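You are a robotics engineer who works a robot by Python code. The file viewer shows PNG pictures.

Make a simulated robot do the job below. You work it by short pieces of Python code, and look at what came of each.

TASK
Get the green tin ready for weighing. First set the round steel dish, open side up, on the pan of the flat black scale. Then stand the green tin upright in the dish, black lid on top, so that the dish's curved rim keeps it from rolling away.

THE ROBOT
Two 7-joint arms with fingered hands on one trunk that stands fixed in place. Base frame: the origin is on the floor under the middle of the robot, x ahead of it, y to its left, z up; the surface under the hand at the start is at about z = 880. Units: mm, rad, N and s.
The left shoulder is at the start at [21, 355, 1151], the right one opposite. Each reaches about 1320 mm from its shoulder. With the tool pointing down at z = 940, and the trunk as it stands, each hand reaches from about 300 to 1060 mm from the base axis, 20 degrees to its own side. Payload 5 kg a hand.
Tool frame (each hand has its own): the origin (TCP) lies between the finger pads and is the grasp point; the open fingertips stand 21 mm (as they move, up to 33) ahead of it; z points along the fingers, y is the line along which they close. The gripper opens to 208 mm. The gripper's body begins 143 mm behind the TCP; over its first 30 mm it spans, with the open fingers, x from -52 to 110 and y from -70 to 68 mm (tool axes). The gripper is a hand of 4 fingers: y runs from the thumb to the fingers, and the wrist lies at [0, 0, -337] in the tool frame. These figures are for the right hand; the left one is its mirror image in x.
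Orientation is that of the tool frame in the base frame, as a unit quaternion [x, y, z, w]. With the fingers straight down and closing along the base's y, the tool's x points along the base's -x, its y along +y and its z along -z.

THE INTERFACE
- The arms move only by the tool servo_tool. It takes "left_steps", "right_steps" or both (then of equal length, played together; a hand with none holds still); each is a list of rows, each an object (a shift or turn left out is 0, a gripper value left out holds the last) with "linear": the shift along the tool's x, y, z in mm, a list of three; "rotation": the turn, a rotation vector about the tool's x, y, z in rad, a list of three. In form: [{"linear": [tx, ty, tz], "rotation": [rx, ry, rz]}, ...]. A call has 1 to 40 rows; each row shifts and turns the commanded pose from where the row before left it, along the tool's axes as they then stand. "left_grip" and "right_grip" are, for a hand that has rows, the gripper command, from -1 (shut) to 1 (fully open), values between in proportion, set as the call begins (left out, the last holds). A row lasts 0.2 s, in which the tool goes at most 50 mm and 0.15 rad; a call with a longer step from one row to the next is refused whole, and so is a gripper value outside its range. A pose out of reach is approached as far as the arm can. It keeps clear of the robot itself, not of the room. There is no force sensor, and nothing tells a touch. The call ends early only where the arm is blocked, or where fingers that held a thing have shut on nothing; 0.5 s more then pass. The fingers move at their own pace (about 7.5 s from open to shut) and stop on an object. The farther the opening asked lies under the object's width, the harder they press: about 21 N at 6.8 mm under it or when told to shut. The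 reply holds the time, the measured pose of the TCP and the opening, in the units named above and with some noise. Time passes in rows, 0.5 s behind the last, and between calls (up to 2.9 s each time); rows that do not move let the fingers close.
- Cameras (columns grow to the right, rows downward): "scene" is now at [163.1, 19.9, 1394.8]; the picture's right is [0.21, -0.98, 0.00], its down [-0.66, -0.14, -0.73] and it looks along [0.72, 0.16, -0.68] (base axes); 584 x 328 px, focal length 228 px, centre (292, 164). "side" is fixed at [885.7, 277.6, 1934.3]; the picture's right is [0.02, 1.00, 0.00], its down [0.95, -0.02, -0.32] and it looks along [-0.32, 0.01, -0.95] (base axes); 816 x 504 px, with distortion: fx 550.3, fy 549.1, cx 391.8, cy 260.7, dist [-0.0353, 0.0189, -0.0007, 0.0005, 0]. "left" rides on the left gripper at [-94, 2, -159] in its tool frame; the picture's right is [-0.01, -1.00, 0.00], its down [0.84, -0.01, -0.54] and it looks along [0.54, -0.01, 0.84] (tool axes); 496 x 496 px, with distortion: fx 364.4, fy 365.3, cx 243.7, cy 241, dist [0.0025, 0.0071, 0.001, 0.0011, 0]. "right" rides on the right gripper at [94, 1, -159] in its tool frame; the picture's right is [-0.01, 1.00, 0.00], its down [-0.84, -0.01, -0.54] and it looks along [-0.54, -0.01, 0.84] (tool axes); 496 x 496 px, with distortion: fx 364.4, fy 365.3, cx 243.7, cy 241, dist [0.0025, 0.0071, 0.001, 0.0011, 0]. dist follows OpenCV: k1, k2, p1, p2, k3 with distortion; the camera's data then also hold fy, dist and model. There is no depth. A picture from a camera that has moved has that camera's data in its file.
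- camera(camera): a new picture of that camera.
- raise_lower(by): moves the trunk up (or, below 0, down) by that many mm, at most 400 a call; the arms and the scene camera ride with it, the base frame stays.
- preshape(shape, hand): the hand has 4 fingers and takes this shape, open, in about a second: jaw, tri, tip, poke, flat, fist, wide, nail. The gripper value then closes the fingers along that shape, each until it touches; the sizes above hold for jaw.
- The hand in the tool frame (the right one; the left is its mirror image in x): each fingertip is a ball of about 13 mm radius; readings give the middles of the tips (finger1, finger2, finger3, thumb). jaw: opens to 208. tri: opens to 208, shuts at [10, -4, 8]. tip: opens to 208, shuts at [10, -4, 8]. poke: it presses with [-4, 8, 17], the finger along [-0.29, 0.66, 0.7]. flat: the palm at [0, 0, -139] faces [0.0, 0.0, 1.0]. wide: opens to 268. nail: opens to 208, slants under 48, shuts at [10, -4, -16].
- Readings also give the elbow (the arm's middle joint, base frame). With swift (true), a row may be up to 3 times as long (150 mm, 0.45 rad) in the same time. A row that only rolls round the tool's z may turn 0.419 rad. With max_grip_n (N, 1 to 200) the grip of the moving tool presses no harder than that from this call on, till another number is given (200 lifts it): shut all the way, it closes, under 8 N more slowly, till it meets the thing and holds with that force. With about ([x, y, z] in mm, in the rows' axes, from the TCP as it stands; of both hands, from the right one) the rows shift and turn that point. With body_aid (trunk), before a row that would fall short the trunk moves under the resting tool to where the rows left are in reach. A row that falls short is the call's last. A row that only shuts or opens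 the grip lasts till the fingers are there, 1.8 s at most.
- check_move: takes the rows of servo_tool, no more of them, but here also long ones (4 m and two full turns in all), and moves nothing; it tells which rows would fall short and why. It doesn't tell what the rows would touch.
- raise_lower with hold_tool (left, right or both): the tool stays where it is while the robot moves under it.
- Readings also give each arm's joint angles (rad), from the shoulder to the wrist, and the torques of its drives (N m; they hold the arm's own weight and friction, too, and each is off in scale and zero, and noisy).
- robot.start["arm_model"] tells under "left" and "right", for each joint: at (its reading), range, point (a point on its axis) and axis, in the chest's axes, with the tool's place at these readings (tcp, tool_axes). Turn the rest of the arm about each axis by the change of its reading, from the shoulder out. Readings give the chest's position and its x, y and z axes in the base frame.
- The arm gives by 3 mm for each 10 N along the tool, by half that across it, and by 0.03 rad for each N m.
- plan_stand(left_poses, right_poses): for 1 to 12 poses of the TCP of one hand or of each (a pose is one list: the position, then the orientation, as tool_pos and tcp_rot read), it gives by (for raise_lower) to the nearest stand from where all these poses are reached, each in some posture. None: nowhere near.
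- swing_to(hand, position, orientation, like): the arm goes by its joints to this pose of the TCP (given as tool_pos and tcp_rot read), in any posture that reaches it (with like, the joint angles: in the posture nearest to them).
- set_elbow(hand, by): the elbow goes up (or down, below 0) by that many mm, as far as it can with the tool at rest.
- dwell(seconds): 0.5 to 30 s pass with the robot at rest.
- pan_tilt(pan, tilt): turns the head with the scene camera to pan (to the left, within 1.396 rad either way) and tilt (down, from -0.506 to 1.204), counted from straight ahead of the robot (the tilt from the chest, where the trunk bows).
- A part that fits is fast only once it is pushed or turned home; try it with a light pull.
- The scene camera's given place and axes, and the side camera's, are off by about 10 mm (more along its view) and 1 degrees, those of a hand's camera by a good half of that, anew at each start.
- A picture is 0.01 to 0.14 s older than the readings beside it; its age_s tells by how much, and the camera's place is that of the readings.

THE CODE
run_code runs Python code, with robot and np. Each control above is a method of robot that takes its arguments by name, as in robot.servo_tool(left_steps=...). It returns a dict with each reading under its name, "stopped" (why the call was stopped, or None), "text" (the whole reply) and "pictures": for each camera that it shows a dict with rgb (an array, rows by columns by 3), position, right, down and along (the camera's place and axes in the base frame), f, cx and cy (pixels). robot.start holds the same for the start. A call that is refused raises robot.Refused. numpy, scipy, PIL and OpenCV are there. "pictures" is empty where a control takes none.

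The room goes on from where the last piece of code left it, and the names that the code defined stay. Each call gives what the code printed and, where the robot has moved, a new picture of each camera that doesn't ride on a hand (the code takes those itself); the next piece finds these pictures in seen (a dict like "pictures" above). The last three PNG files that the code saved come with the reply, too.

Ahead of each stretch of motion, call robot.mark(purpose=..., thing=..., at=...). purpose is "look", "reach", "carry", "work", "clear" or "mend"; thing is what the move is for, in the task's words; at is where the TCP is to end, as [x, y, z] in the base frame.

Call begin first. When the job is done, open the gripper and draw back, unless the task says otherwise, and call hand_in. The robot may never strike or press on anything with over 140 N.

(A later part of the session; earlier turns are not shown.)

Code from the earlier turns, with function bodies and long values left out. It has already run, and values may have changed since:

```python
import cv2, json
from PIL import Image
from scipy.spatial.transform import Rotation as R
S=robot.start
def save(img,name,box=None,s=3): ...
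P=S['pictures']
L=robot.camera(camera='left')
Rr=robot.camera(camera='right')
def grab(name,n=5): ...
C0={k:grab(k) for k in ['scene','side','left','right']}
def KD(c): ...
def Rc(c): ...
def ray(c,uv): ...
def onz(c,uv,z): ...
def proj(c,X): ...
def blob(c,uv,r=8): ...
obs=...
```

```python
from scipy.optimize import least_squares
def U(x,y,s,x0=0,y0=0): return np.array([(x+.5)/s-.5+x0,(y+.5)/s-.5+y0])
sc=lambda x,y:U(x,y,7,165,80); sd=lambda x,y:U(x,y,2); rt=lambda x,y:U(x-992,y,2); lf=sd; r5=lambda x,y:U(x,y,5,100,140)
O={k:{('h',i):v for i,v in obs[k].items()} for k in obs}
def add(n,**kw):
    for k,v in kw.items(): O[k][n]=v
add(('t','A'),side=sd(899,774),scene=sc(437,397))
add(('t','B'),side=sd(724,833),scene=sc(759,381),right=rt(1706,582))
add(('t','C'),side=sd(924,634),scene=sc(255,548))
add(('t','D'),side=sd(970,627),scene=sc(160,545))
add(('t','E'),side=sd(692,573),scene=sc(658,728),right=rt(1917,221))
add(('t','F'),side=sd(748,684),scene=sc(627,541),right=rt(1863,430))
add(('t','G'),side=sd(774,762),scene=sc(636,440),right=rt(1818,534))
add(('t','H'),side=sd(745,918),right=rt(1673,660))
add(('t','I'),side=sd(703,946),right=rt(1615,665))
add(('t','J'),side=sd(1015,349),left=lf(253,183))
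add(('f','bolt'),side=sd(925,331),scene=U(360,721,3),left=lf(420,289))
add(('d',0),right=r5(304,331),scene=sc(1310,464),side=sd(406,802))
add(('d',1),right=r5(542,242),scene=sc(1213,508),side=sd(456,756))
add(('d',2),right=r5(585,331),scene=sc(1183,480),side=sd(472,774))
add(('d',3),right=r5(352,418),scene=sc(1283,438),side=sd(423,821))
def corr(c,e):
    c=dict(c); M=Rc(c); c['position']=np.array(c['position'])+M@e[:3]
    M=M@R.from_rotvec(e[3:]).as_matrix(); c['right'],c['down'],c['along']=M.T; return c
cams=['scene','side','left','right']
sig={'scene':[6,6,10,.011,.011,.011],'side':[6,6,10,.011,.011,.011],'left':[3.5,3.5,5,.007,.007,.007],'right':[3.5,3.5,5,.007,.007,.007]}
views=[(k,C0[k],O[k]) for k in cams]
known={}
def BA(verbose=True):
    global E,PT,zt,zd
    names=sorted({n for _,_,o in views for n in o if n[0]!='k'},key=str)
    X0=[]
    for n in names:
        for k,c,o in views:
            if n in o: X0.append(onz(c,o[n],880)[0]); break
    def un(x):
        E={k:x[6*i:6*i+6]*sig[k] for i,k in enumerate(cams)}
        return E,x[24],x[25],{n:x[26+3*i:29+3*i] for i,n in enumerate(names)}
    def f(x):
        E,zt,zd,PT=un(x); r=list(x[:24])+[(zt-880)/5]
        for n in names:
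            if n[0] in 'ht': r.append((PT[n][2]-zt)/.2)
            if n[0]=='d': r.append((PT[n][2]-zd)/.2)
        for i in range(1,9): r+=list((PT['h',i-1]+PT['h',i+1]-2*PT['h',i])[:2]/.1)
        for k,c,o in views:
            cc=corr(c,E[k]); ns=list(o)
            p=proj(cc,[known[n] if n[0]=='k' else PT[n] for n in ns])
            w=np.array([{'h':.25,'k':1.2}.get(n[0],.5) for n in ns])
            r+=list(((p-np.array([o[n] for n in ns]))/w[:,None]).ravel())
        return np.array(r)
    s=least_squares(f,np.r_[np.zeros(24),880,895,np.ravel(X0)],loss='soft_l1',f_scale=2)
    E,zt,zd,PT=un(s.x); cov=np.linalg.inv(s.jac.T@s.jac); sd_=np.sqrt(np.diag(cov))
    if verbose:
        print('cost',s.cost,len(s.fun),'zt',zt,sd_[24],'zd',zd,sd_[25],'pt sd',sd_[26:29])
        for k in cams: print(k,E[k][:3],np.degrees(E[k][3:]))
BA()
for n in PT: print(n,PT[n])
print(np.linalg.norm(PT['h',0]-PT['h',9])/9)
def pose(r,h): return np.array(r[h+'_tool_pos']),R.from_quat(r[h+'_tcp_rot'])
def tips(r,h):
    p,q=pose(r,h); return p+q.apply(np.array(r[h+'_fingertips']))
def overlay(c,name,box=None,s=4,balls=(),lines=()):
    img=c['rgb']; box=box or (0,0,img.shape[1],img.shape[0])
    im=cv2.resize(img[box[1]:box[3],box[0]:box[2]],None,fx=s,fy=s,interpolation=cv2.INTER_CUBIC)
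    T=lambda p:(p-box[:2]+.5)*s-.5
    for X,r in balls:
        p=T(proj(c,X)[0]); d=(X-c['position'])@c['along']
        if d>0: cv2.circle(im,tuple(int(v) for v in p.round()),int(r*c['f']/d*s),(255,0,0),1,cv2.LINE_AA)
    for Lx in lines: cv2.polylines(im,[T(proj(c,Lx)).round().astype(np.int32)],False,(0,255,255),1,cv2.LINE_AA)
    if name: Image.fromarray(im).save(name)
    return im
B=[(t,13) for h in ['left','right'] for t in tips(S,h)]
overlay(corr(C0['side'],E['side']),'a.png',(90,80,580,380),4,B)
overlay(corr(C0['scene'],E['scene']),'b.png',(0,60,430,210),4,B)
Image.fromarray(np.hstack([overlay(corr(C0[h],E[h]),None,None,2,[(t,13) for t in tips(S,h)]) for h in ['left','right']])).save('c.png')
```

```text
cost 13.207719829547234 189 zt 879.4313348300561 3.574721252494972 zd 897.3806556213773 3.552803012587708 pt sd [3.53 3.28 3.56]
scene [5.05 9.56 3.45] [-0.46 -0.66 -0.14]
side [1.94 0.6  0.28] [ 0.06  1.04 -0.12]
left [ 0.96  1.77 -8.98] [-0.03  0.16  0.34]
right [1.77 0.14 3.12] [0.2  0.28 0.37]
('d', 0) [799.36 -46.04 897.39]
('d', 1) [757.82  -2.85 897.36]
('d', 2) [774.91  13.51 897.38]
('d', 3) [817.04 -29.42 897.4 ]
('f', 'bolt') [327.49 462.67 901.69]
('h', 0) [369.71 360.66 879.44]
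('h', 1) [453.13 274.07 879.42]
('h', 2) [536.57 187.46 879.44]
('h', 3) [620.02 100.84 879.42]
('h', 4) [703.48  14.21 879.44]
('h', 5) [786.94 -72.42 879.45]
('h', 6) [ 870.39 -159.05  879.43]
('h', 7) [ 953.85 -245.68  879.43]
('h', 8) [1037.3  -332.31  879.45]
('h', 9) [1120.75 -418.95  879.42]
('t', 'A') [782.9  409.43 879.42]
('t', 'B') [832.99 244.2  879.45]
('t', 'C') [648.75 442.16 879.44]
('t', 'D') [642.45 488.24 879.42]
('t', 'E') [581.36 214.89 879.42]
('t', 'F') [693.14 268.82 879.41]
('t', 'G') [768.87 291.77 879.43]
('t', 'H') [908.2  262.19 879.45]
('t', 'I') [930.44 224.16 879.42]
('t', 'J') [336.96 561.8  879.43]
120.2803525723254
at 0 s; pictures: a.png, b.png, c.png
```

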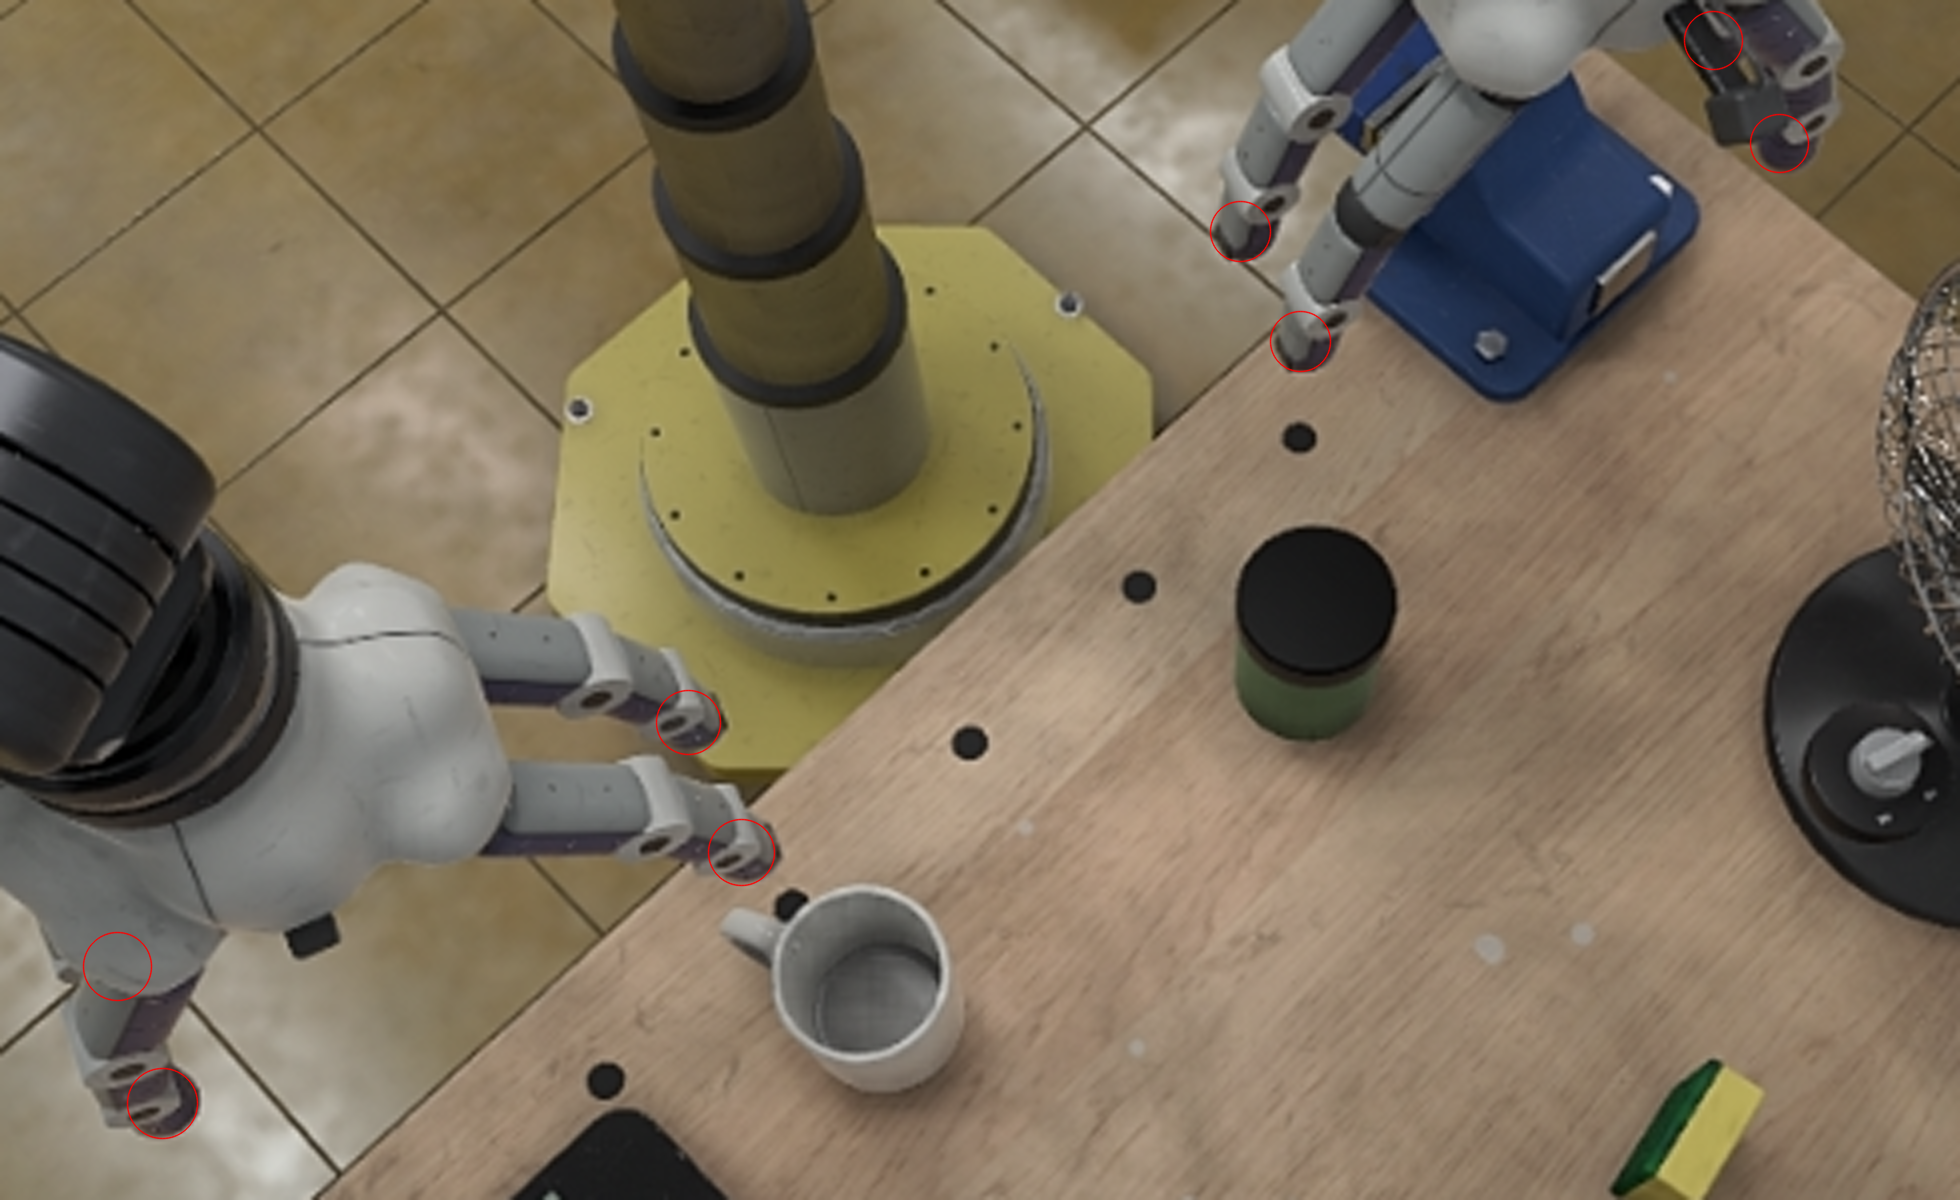

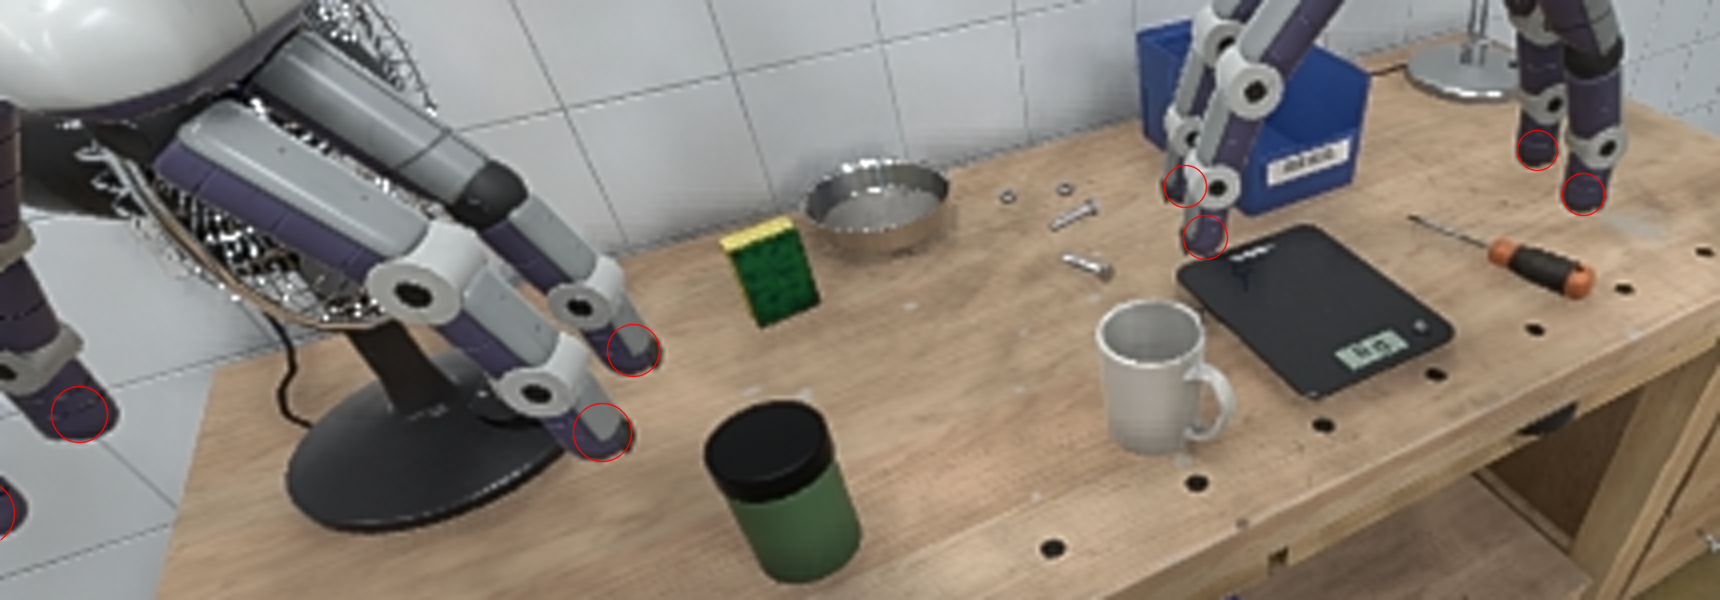

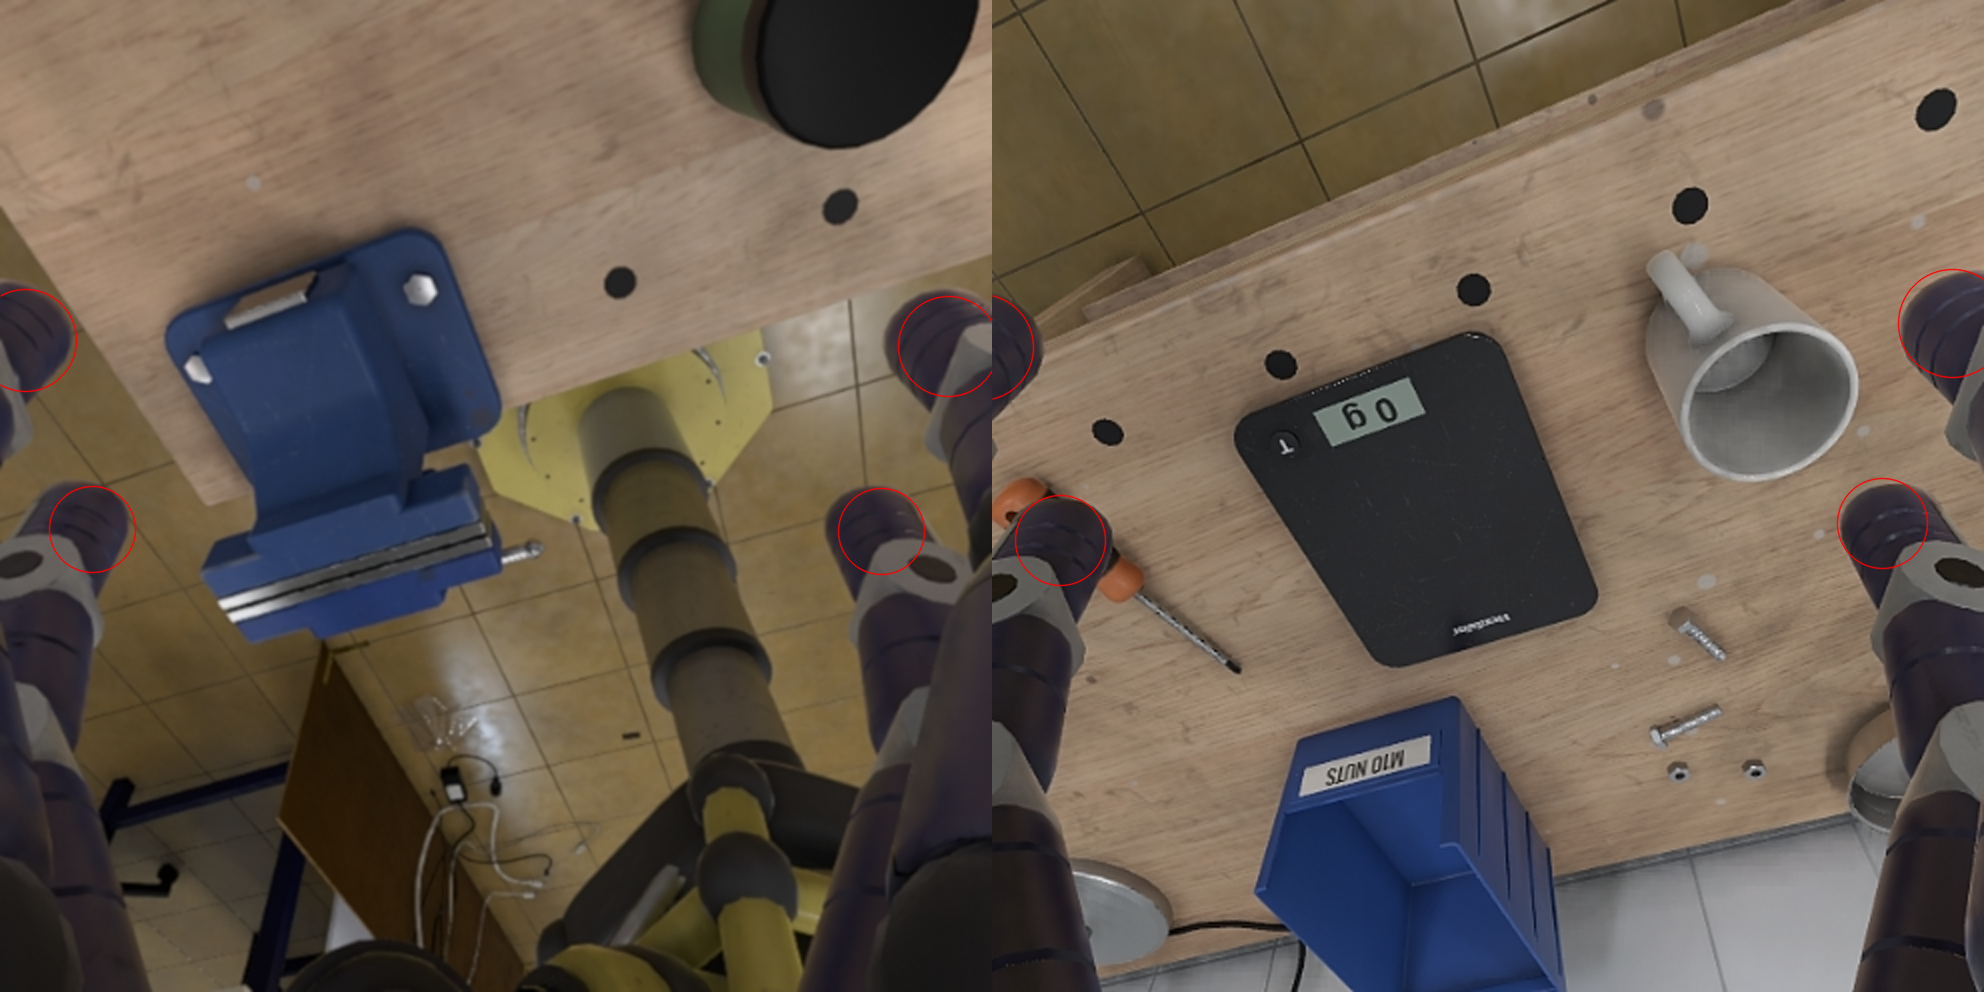

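```python
CC={k:corr(C0[k],E[k]) for k in cams}
def circ(c,r,z,n=73):
    a=np.linspace(0,2*np.pi,n); return np.c_[c[0]+r*np.cos(a),c[1]+r*np.sin(a),np.full(n,z)]
def fitc(vs,x0):
    def f(x):
        r=[]
        for c,uv in vs:
            p=proj(c,circ(x[:2],x[3],x[2],361)); 
            for u in uv:
                i=np.argmin(np.linalg.norm(p[:-1]-u,axis=1)); t=p[i+1]-p[i]; t/=np.linalg.norm(t); d=u-p[i]; r.append(t[0]*d[1]-t[1]*d[0])
        return np.array(r)
    s=least_squares(f,x0,diff_step=1e-4); print(s.x,'rms',np.sqrt(np.mean(s.fun**2))); return s.x
s6=lambda x,y:U(x,y,6,430,330); s4=lambda x,y:U(x,y,4,90,80)
dish=fitc([(CC['side'],[s6(*p) for p in [(440,485),(195,740),(706,780),(460,1030),(265,560),(630,585),(640,945),(270,945)]]),
 (CC['scene'],[sc(*p) for p in [(249,222),(508,188),(380,138),(360,268),(300,160),(460,148),(450,245)]])],[920,500,915,75])
print('dish floor centre',onz(CC['side'],s6(431,750),882),onz(CC['side'],[s6(220,750),s6(643,750),s6(431,532),s6(431,972)],882))
tin=fitc([(CC['side'],[s4(*p) for p in [(1315,526),(1238,600),(1397,600),(1316,676),(1260,549),(1372,548)]]),
 (CC['scene'],[sc(*p) for p in [(79,655),(220,561),(140,581),(293,612),(160,708),(250,675)]]),
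 (CC['left'],[lf(*p) for p in [(757,60),(835,149),(930,100),(977,20),(775,122)]])],[500,350,990,35])
print('scale',onz(CC['right'],[r5(*p) for p in [(150,330),(670,132),(780,175),(1012,770),(975,838),(530,968),(452,940),(110,420),(234,413)]],zd))
print('back edge',onz(CC['side'],[sd(1426,545),sd(1215,812),sd(1060,1000)],zt))
print('back edge',onz(CC['right'],[rt(1565,875),rt(1840,810)],zt))
def tri(vs):
    A=np.zeros((3,3));b=np.zeros(3)
    for c,u in vs:
        d=ray(c,u)[0];M=np.eye(3)-np.outer(d,d);A+=M;b+=M@c['position']
    X=np.linalg.solve(A,b); return X,[np.linalg.norm(proj(c,X)[0]-u).round(1) for c,u in vs]
print('sponge',tri([(CC['side'],s6(606,138)),(CC['scene'],sc(105,281))]),tri([(CC['side'],s6(508,305)),(CC['scene'],sc(220,239))]))
print('sponge base',onz(CC['side'],[s6(377,290),s6(452,336)],zt))
mug=fitc([(CC['side'],[s4(*p) for p in [(862,885),(773,972),(953,975),(864,1063)]]),(CC['right'],[rt(*p) for p in [(1681,420),(1858,380),(1760,480),(1785,321)]])],[680,150,980,40])
def scaleL(): return []
Ls=[circ(dish,dish[3],dish[2]),circ(dish,62,zt),circ(tin,tin[3],tin[2]),circ(tin,tin[3],tin[2]-20),circ(tin,tin[3]-1,zt)]
overlay(CC['scene'],'a.png',(165,80,385,220),7,lines=Ls)
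overlay(CC['side'],'b.png',(380,120,780,504),3,lines=Ls)
```

```text
[907.64 494.55 917.93  75.11] rms 0.38721041238691045
dish floor centre [[907.43 497.   882.  ]] [[905.43 432.89 882.  ]
 [909.53 561.67 882.  ]
 [843.47 502.65 882.  ]
 [970.19 491.49 882.  ]]
[503.92 357.24 981.92  37.65] rms 0.45975562263473185
scale [[812.63 -78.78 897.38]
 [722.81  14.1  897.38]
 [722.76  40.08 897.38]
 [854.6  166.03 897.38]
 [880.26 167.88 897.38]
 [974.38  70.8  897.38]
 [972.15  46.29 897.38]
 [839.64 -82.04 897.38]
 [826.65 -55.41 897.38]]
back edge [[568.88 965.43 879.43]
 [826.98 705.54 879.43]
 [985.7  541.57 879.43]]
back edge [[1201.12  314.75  879.43]
 [1014.73  497.03  879.43]]
sponge (array([735.68, 547.58, 960.98]), [np.float64(0.4), np.float64(0.2)]) (array([783.91, 513.15, 960.93]), [np.float64(0.7), np.float64(0.4)])
sponge base [[768.81 492.62 879.43]
 [783.81 515.16 879.43]]
[674.4  148.91 972.45  40.08] rms 0.29506904813200296
at 0 s; pictures: a.png, b.png
```

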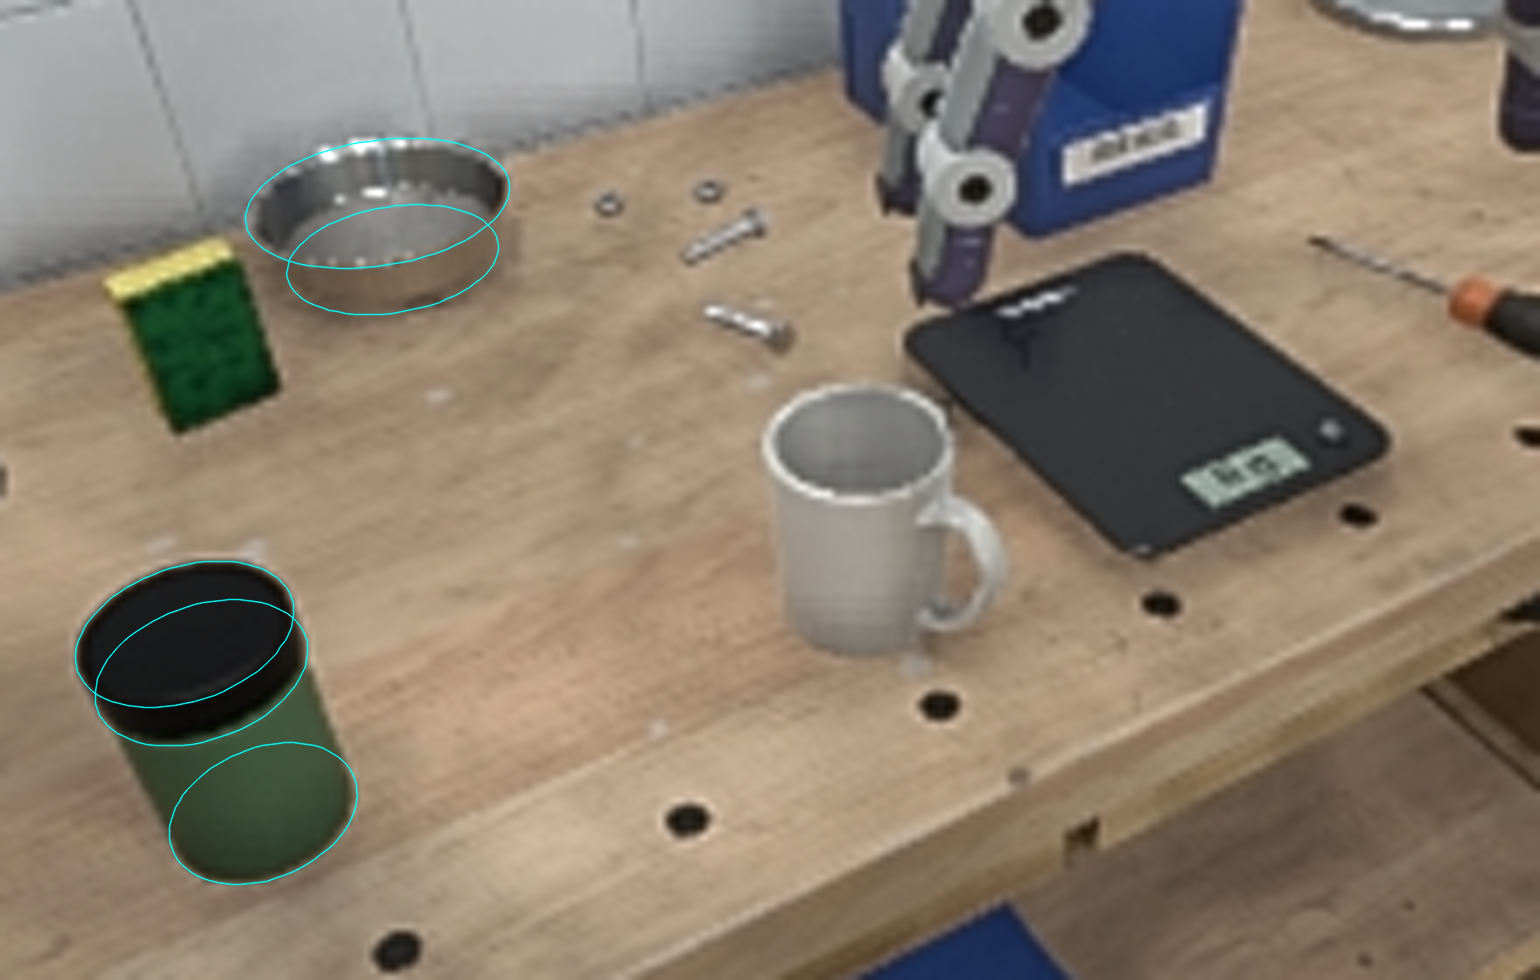

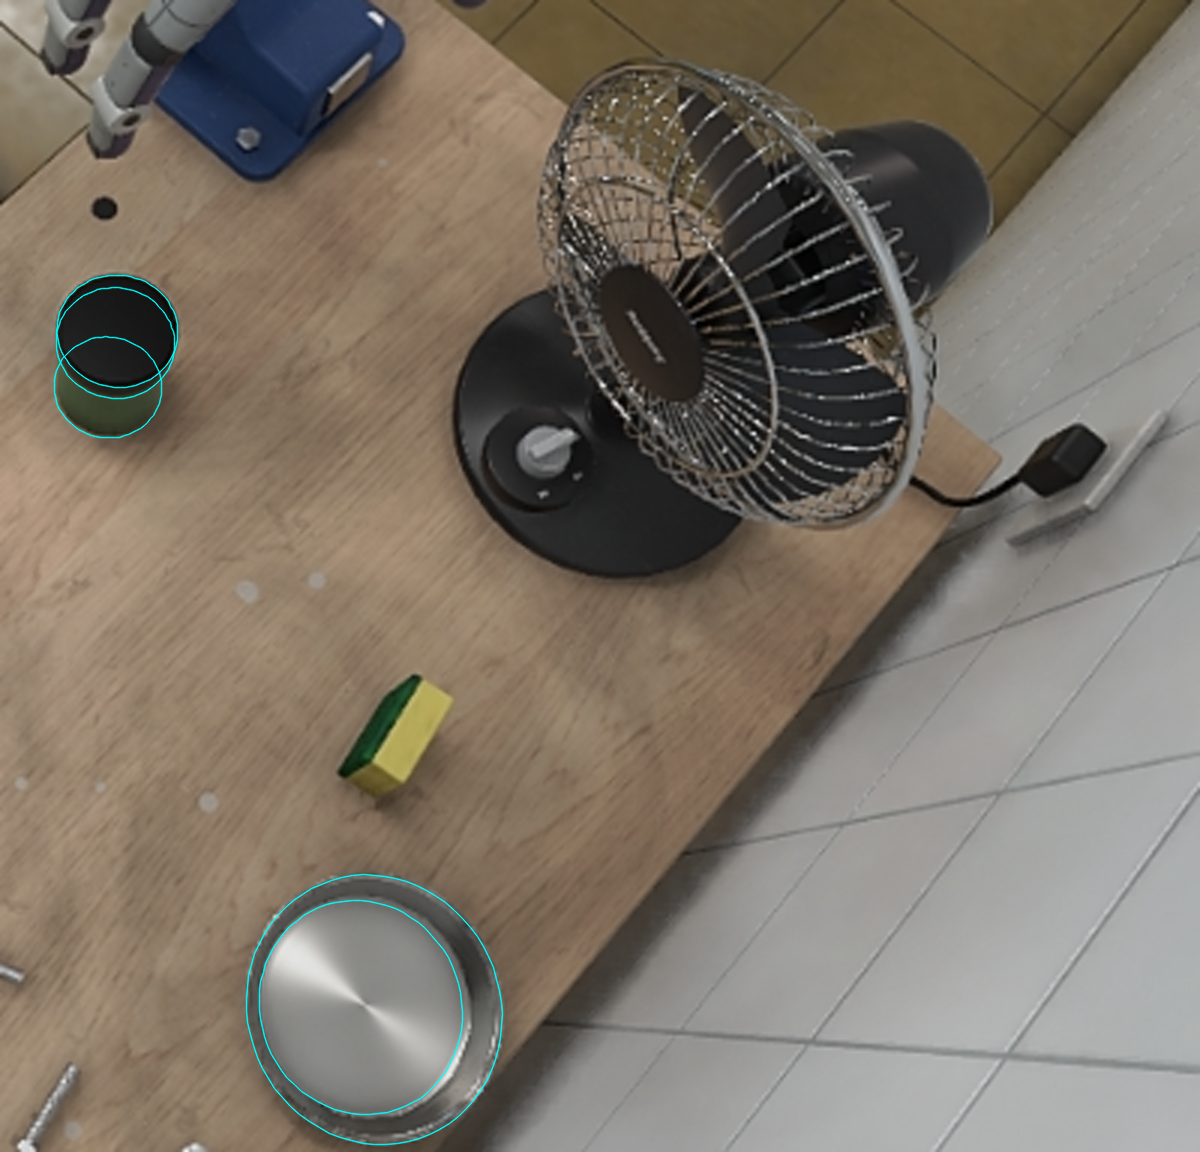

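```python
u=PT['h',9]-PT['h',0]; u[2]=0; u/=np.linalg.norm(u); n=np.array([-u[1],u[0],0]); print(u,n)
s3=lambda x,y:U(x,y,3,380,120)
W=onz(CC['side'],[s3(1195,3),s3(1075,137),s3(995,228)],0); print('wall foot',W,W@n, 'dish n',dish[:3]@n)
print('fan base',onz(CC['side'],[s3(453,410),s3(620,576),s3(740,522),s3(545,292)],zt+8))
for z in [1050,1100,1150,1200,1250,1300]:
    print(z,'hub',onz(CC['side'],s3(650,335),z),'ring top',onz(CC['side'],s3(865,225),z),'ends',onz(CC['side'],[s3(620,62),s3(860,525)],z).ravel())
save(C0['scene']['rgb'],'a.png',(0,0,200,220),5)
save(C0['side']['rgb'],'b.png',(0,100,300,380),4)
AM=S['arm_model']
def FK(h,q,chest=None):
    m=AM[h]; T=np.eye(4); pts=[]; axs=[]
    for a,p,d in zip(m['axis'],m['point'],np.array(q)-m['at']):
        a=np.array(a);a=a/np.linalg.norm(a);p=np.array(p); pts.append(T[:3,:3]@p+T[:3,3]); axs.append(T[:3,:3]@a)
        M=np.eye(4);M[:3,:3]=R.from_rotvec(a*d).as_matrix();M[:3,3]=p-M[:3,:3]@p;T=T@M
    c=np.array(S['chest position']) if chest is None else chest
    return np.array(pts)+c,T[:3,:3]@m['tcp']+T[:3,3]+c,T[:3,:3]@np.array(m['tool_axes']).T,np.array(axs)
pts,_,_,ax=FK('right',S['right_joint angles'])
overlay(CC['side'],'b.png',(0,100,300,380),4,[(pts[5],50),(pts[6],45)])
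def down(xdir):
    x=np.array(xdir,float);x/=np.linalg.norm(x);z=np.array([0,0,-1.]);return R.from_matrix(np.c_[x,np.cross(z,x),z])
pan=n*662+u*557.3; print(pan)
for sg in [1,-1]:
    q=down(sg*n).as_quat().tolist()
    print(sg,robot.plan_stand(left_poses=[[908,495,908]+q,[908,495,1000]+q,[pan[0],pan[1],925]+q,[504,357,940]+q])['text'])
```

```text
[ 0.69 -0.72  0.  ] [0.72 0.69 0.  ]
wall foot [[-351.92 1963.54    0.  ]
 [-145.06 1741.8     0.  ]
 [ -12.27 1601.43    0.  ]] [1108.84 1103.98 1102.22] dish n 996.7719724131996
fan base [[528.76 589.73 887.43]
 [646.46 687.73 887.43]
 [611.83 773.77 887.43]
 [443.44 663.68 887.43]]
1050 hub [[ 540.58  662.4  1050.  ]] ring top [[ 472.25  804.06 1050.  ]] ends [ 358.7   671.   1050.    657.93  765.45 1050.  ]
1100 hub [[ 560.13  640.74 1100.  ]] ring top [[ 495.67  774.39 1100.  ]] ends [ 388.54  648.85 1100.    670.84  737.96 1100.  ]
1150 hub [[ 579.68  619.08 1150.  ]] ring top [[ 519.09  744.72 1150.  ]] ends [ 418.39  626.71 1150.    683.76  710.47 1150.  ]
1200 hub [[ 599.24  597.42 1200.  ]] ring top [[ 542.51  715.04 1200.  ]] ends [ 448.23  604.56 1200.    696.67  682.98 1200.  ]
1250 hub [[ 618.79  575.77 1250.  ]] ring top [[ 565.93  685.37 1250.  ]] ends [ 478.07  582.42 1250.    709.59  655.49 1250.  ]
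1300 hub [[ 638.35  554.11 1300.  ]] ring top [[ 589.35  655.7  1300.  ]] ends [ 507.92  560.27 1300.    722.5   628.   1300.  ]
[863.41  57.93   0.  ]
1 by: 0.0
-1 by: 0.0
at 0 s; pictures: scene, side, a.png, b.png
```

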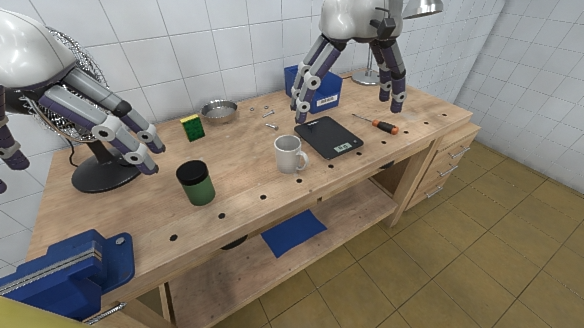

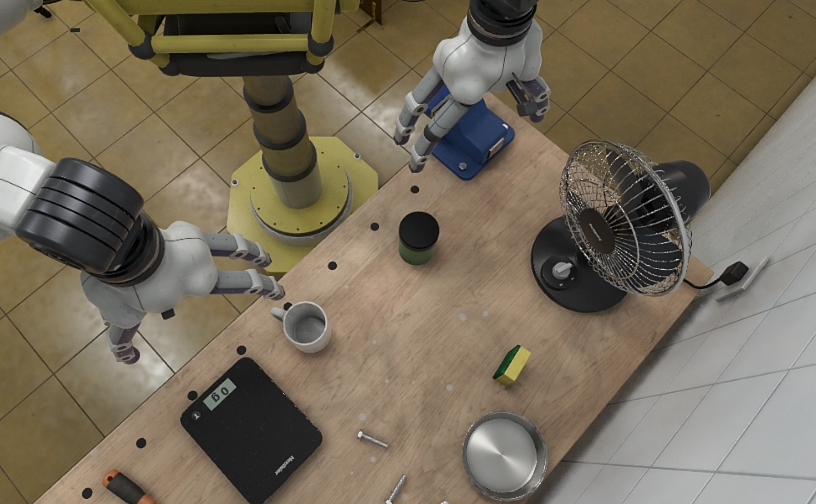

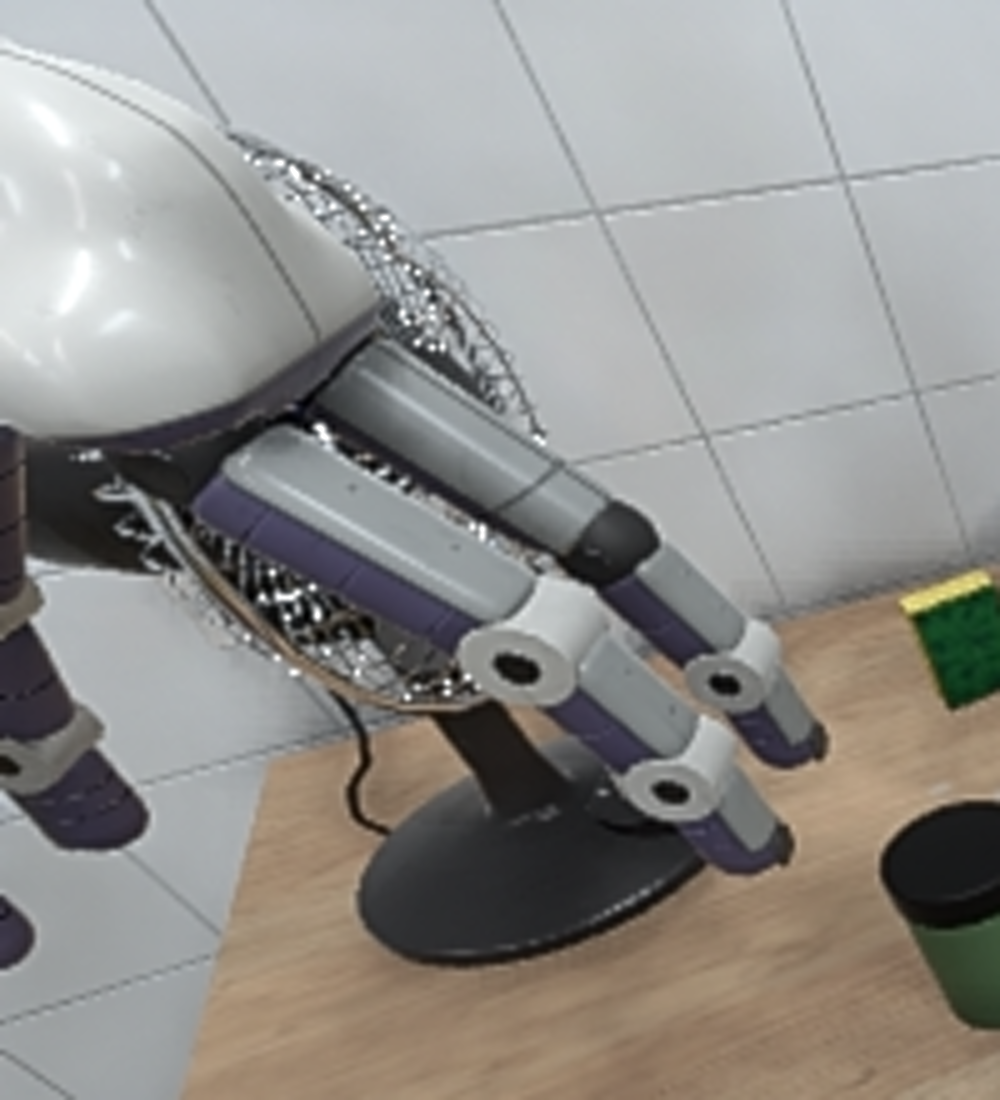

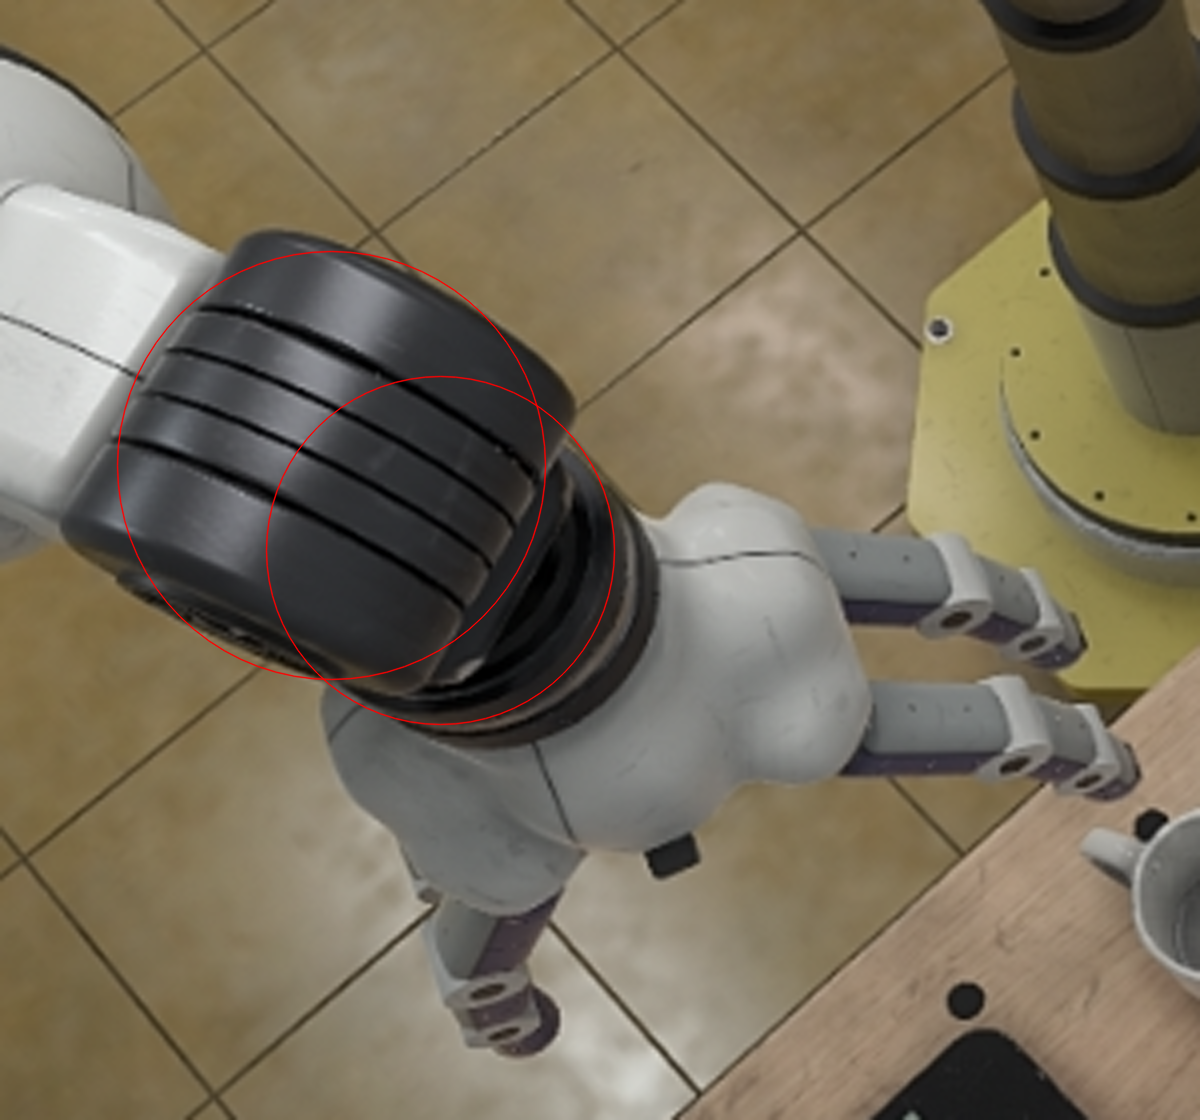

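```python
def ring(x,N=361):
    a=np.linspace(0,2*np.pi,N); ax=np.array([np.cos(x[4])*np.cos(x[5]),np.sin(x[4])*np.cos(x[5]),np.sin(x[5])])
    e1=np.cross([0,0,1],ax);e1/=np.linalg.norm(e1);e2=np.cross(ax,e1)
    return x[:3]+x[3]*(np.outer(np.cos(a),e1)+np.outer(np.sin(a),e2)),ax
vs=[(CC['side'],[s3(*p) for p in [(620,64),(700,77),(790,137),(865,225),(908,330),(920,410),(903,488),(860,520),(800,525),(562,130)]]),
    (CC['scene'],[U(*p,5) for p in [(160,520),(210,598),(300,672),(400,704),(480,698),(235,137),(320,182),(400,265)]])]
def f(x):
    r=[]
    for c,uv in vs:
        p=proj(c,ring(x)[0])
        for w in uv:
            i=np.argmin(np.linalg.norm(p[:-1]-w,axis=1)); t=p[i+1]-p[i]; t/=np.linalg.norm(t); d=w-p[i]; r.append(t[0]*d[1]-t[1]*d[0])
    return np.array(r)
s=least_squares(f,[560,670,1150,135,-1.25,0.05],diff_step=1e-4); fan=s.x; print(fan,np.abs(s.fun).max())
fr,fax=ring(fan,49)
FAN=np.vstack([fr]+[fan[:3]+(fr-fan[:3])*k+fax*d for k,d in [(.92,25),(.7,45),(.3,55),(0,55),(.9,-35),(.4,-70),(.4,-150)]])
overlay(CC['side'],'a.png',(380,120,780,504),3,lines=[FAN[i*49:(i+1)*49] for i in range(8)])
def IK(h,p,Rm,q0,elb=None,we=0.02,chest=None):
    lo,hi=np.array(AM[h]['range']).T
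    def f(q):
        pts,t,M,_=FK(h,q,chest); r=list(t-p)+list(300*R.from_matrix(M@Rm.T).as_rotvec())
        r+=list((q-q0)*.3) if elb is None else list((pts[3]-elb)*we)
        return np.array(r)
    s=least_squares(f,np.clip(q0,lo+1e-3,hi-1e-3),bounds=(lo,hi)); return s.x,np.linalg.norm(s.fun[:6])
def segd(P,a,b):
    t=np.clip((P-a)@(b-a)/((b-a)@(b-a)),0,1); return np.linalg.norm(P-a-np.outer(t,b-a),axis=1).min()
def clear(q,chest=None):
    pts,t,M,_=FK('left',q,chest)
    H=t+np.array([[x,y,z] for x in(-50,50) for y in (-130,130) for z in (10,-70)]+[[-110,0,-160]])@M.T
    return round(min(segd(FAN,pts[1],pts[3]),segd(FAN,pts[3],pts[5]))),round(min(np.linalg.norm(FAN-h,axis=1).min() for h in H))
q0=np.array(S['left_joint angles'])
def tilt(q,deg,axis): return R.from_rotvec(np.radians(deg)*np.array(axis))*q
Qa=down(n); Qb=tilt(down(-n),15,u); print(Qb.apply([0,0,1]))
for nm,Q,j7 in [('cam to robot',Qa,2.4),('tilt',Qb,-.6)]:
  for e in [(450,700,1200),(450,600,1350),(450,520,1400),(450,430,1400),(450,350,1400)]:
    q,err=IK('left',np.array([908,495,908]),Q.as_matrix(),np.array([1.8,.5,2,1,0,1.3,j7]),np.array(e))
    print(nm,q,round(err,1),FK('left',q)[0][3],clear(q))
```

```text
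[ 558.33  660.82 1143.41  133.3    -1.11   -0.01] 1.819004083798002
[ 0.19  0.18 -0.97]
cam to robot [ 2.06 -0.1   2.57  0.96  0.58  1.25  1.92] 0.3 [ 483.4   327.58 1363.79] (248, 200)
cam to robot [ 2.06 -0.1   2.57  0.96  0.58  1.25  1.92] 0.2 [ 483.3   327.41 1363.99] (248, 200)
cam to robot [ 2.06 -0.1   2.57  0.96  0.58  1.25  1.92] 0.1 [ 483.25  327.32 1364.09] (248, 200)
cam to robot [ 2.06 -0.1   2.57  0.96  0.58  1.25  1.92] 0.0 [ 483.22  327.24 1364.14] (248, 200)
cam to robot [ 2.06 -0.1   2.57  0.96  0.58  1.25  1.92] 0.0 [ 483.19  327.18 1364.19] (248, 200)
tilt [ 2.17 -0.25  2.57  1.27  0.59  0.88 -1.25] 0.3 [ 448.36  248.02 1407.24] (286, 205)
tilt [ 2.17 -0.25  2.57  1.27  0.59  0.88 -1.25] 0.2 [ 448.29  247.93 1407.32] (286, 205)
tilt [ 2.17 -0.25  2.57  1.27  0.59  0.88 -1.25] 0.1 [ 448.26  247.86 1407.35] (286, 205)
tilt [ 2.17 -0.25  2.57  1.27  0.59  0.88 -1.25] 0.1 [ 448.23  247.79 1407.36] (286, 205)
tilt [ 2.17 -0.25  2.57  1.27  0.59  0.88 -1.25] 0.1 [ 448.21  247.74 1407.38] (286, 205)
at 0 s; pictures: a.png
```

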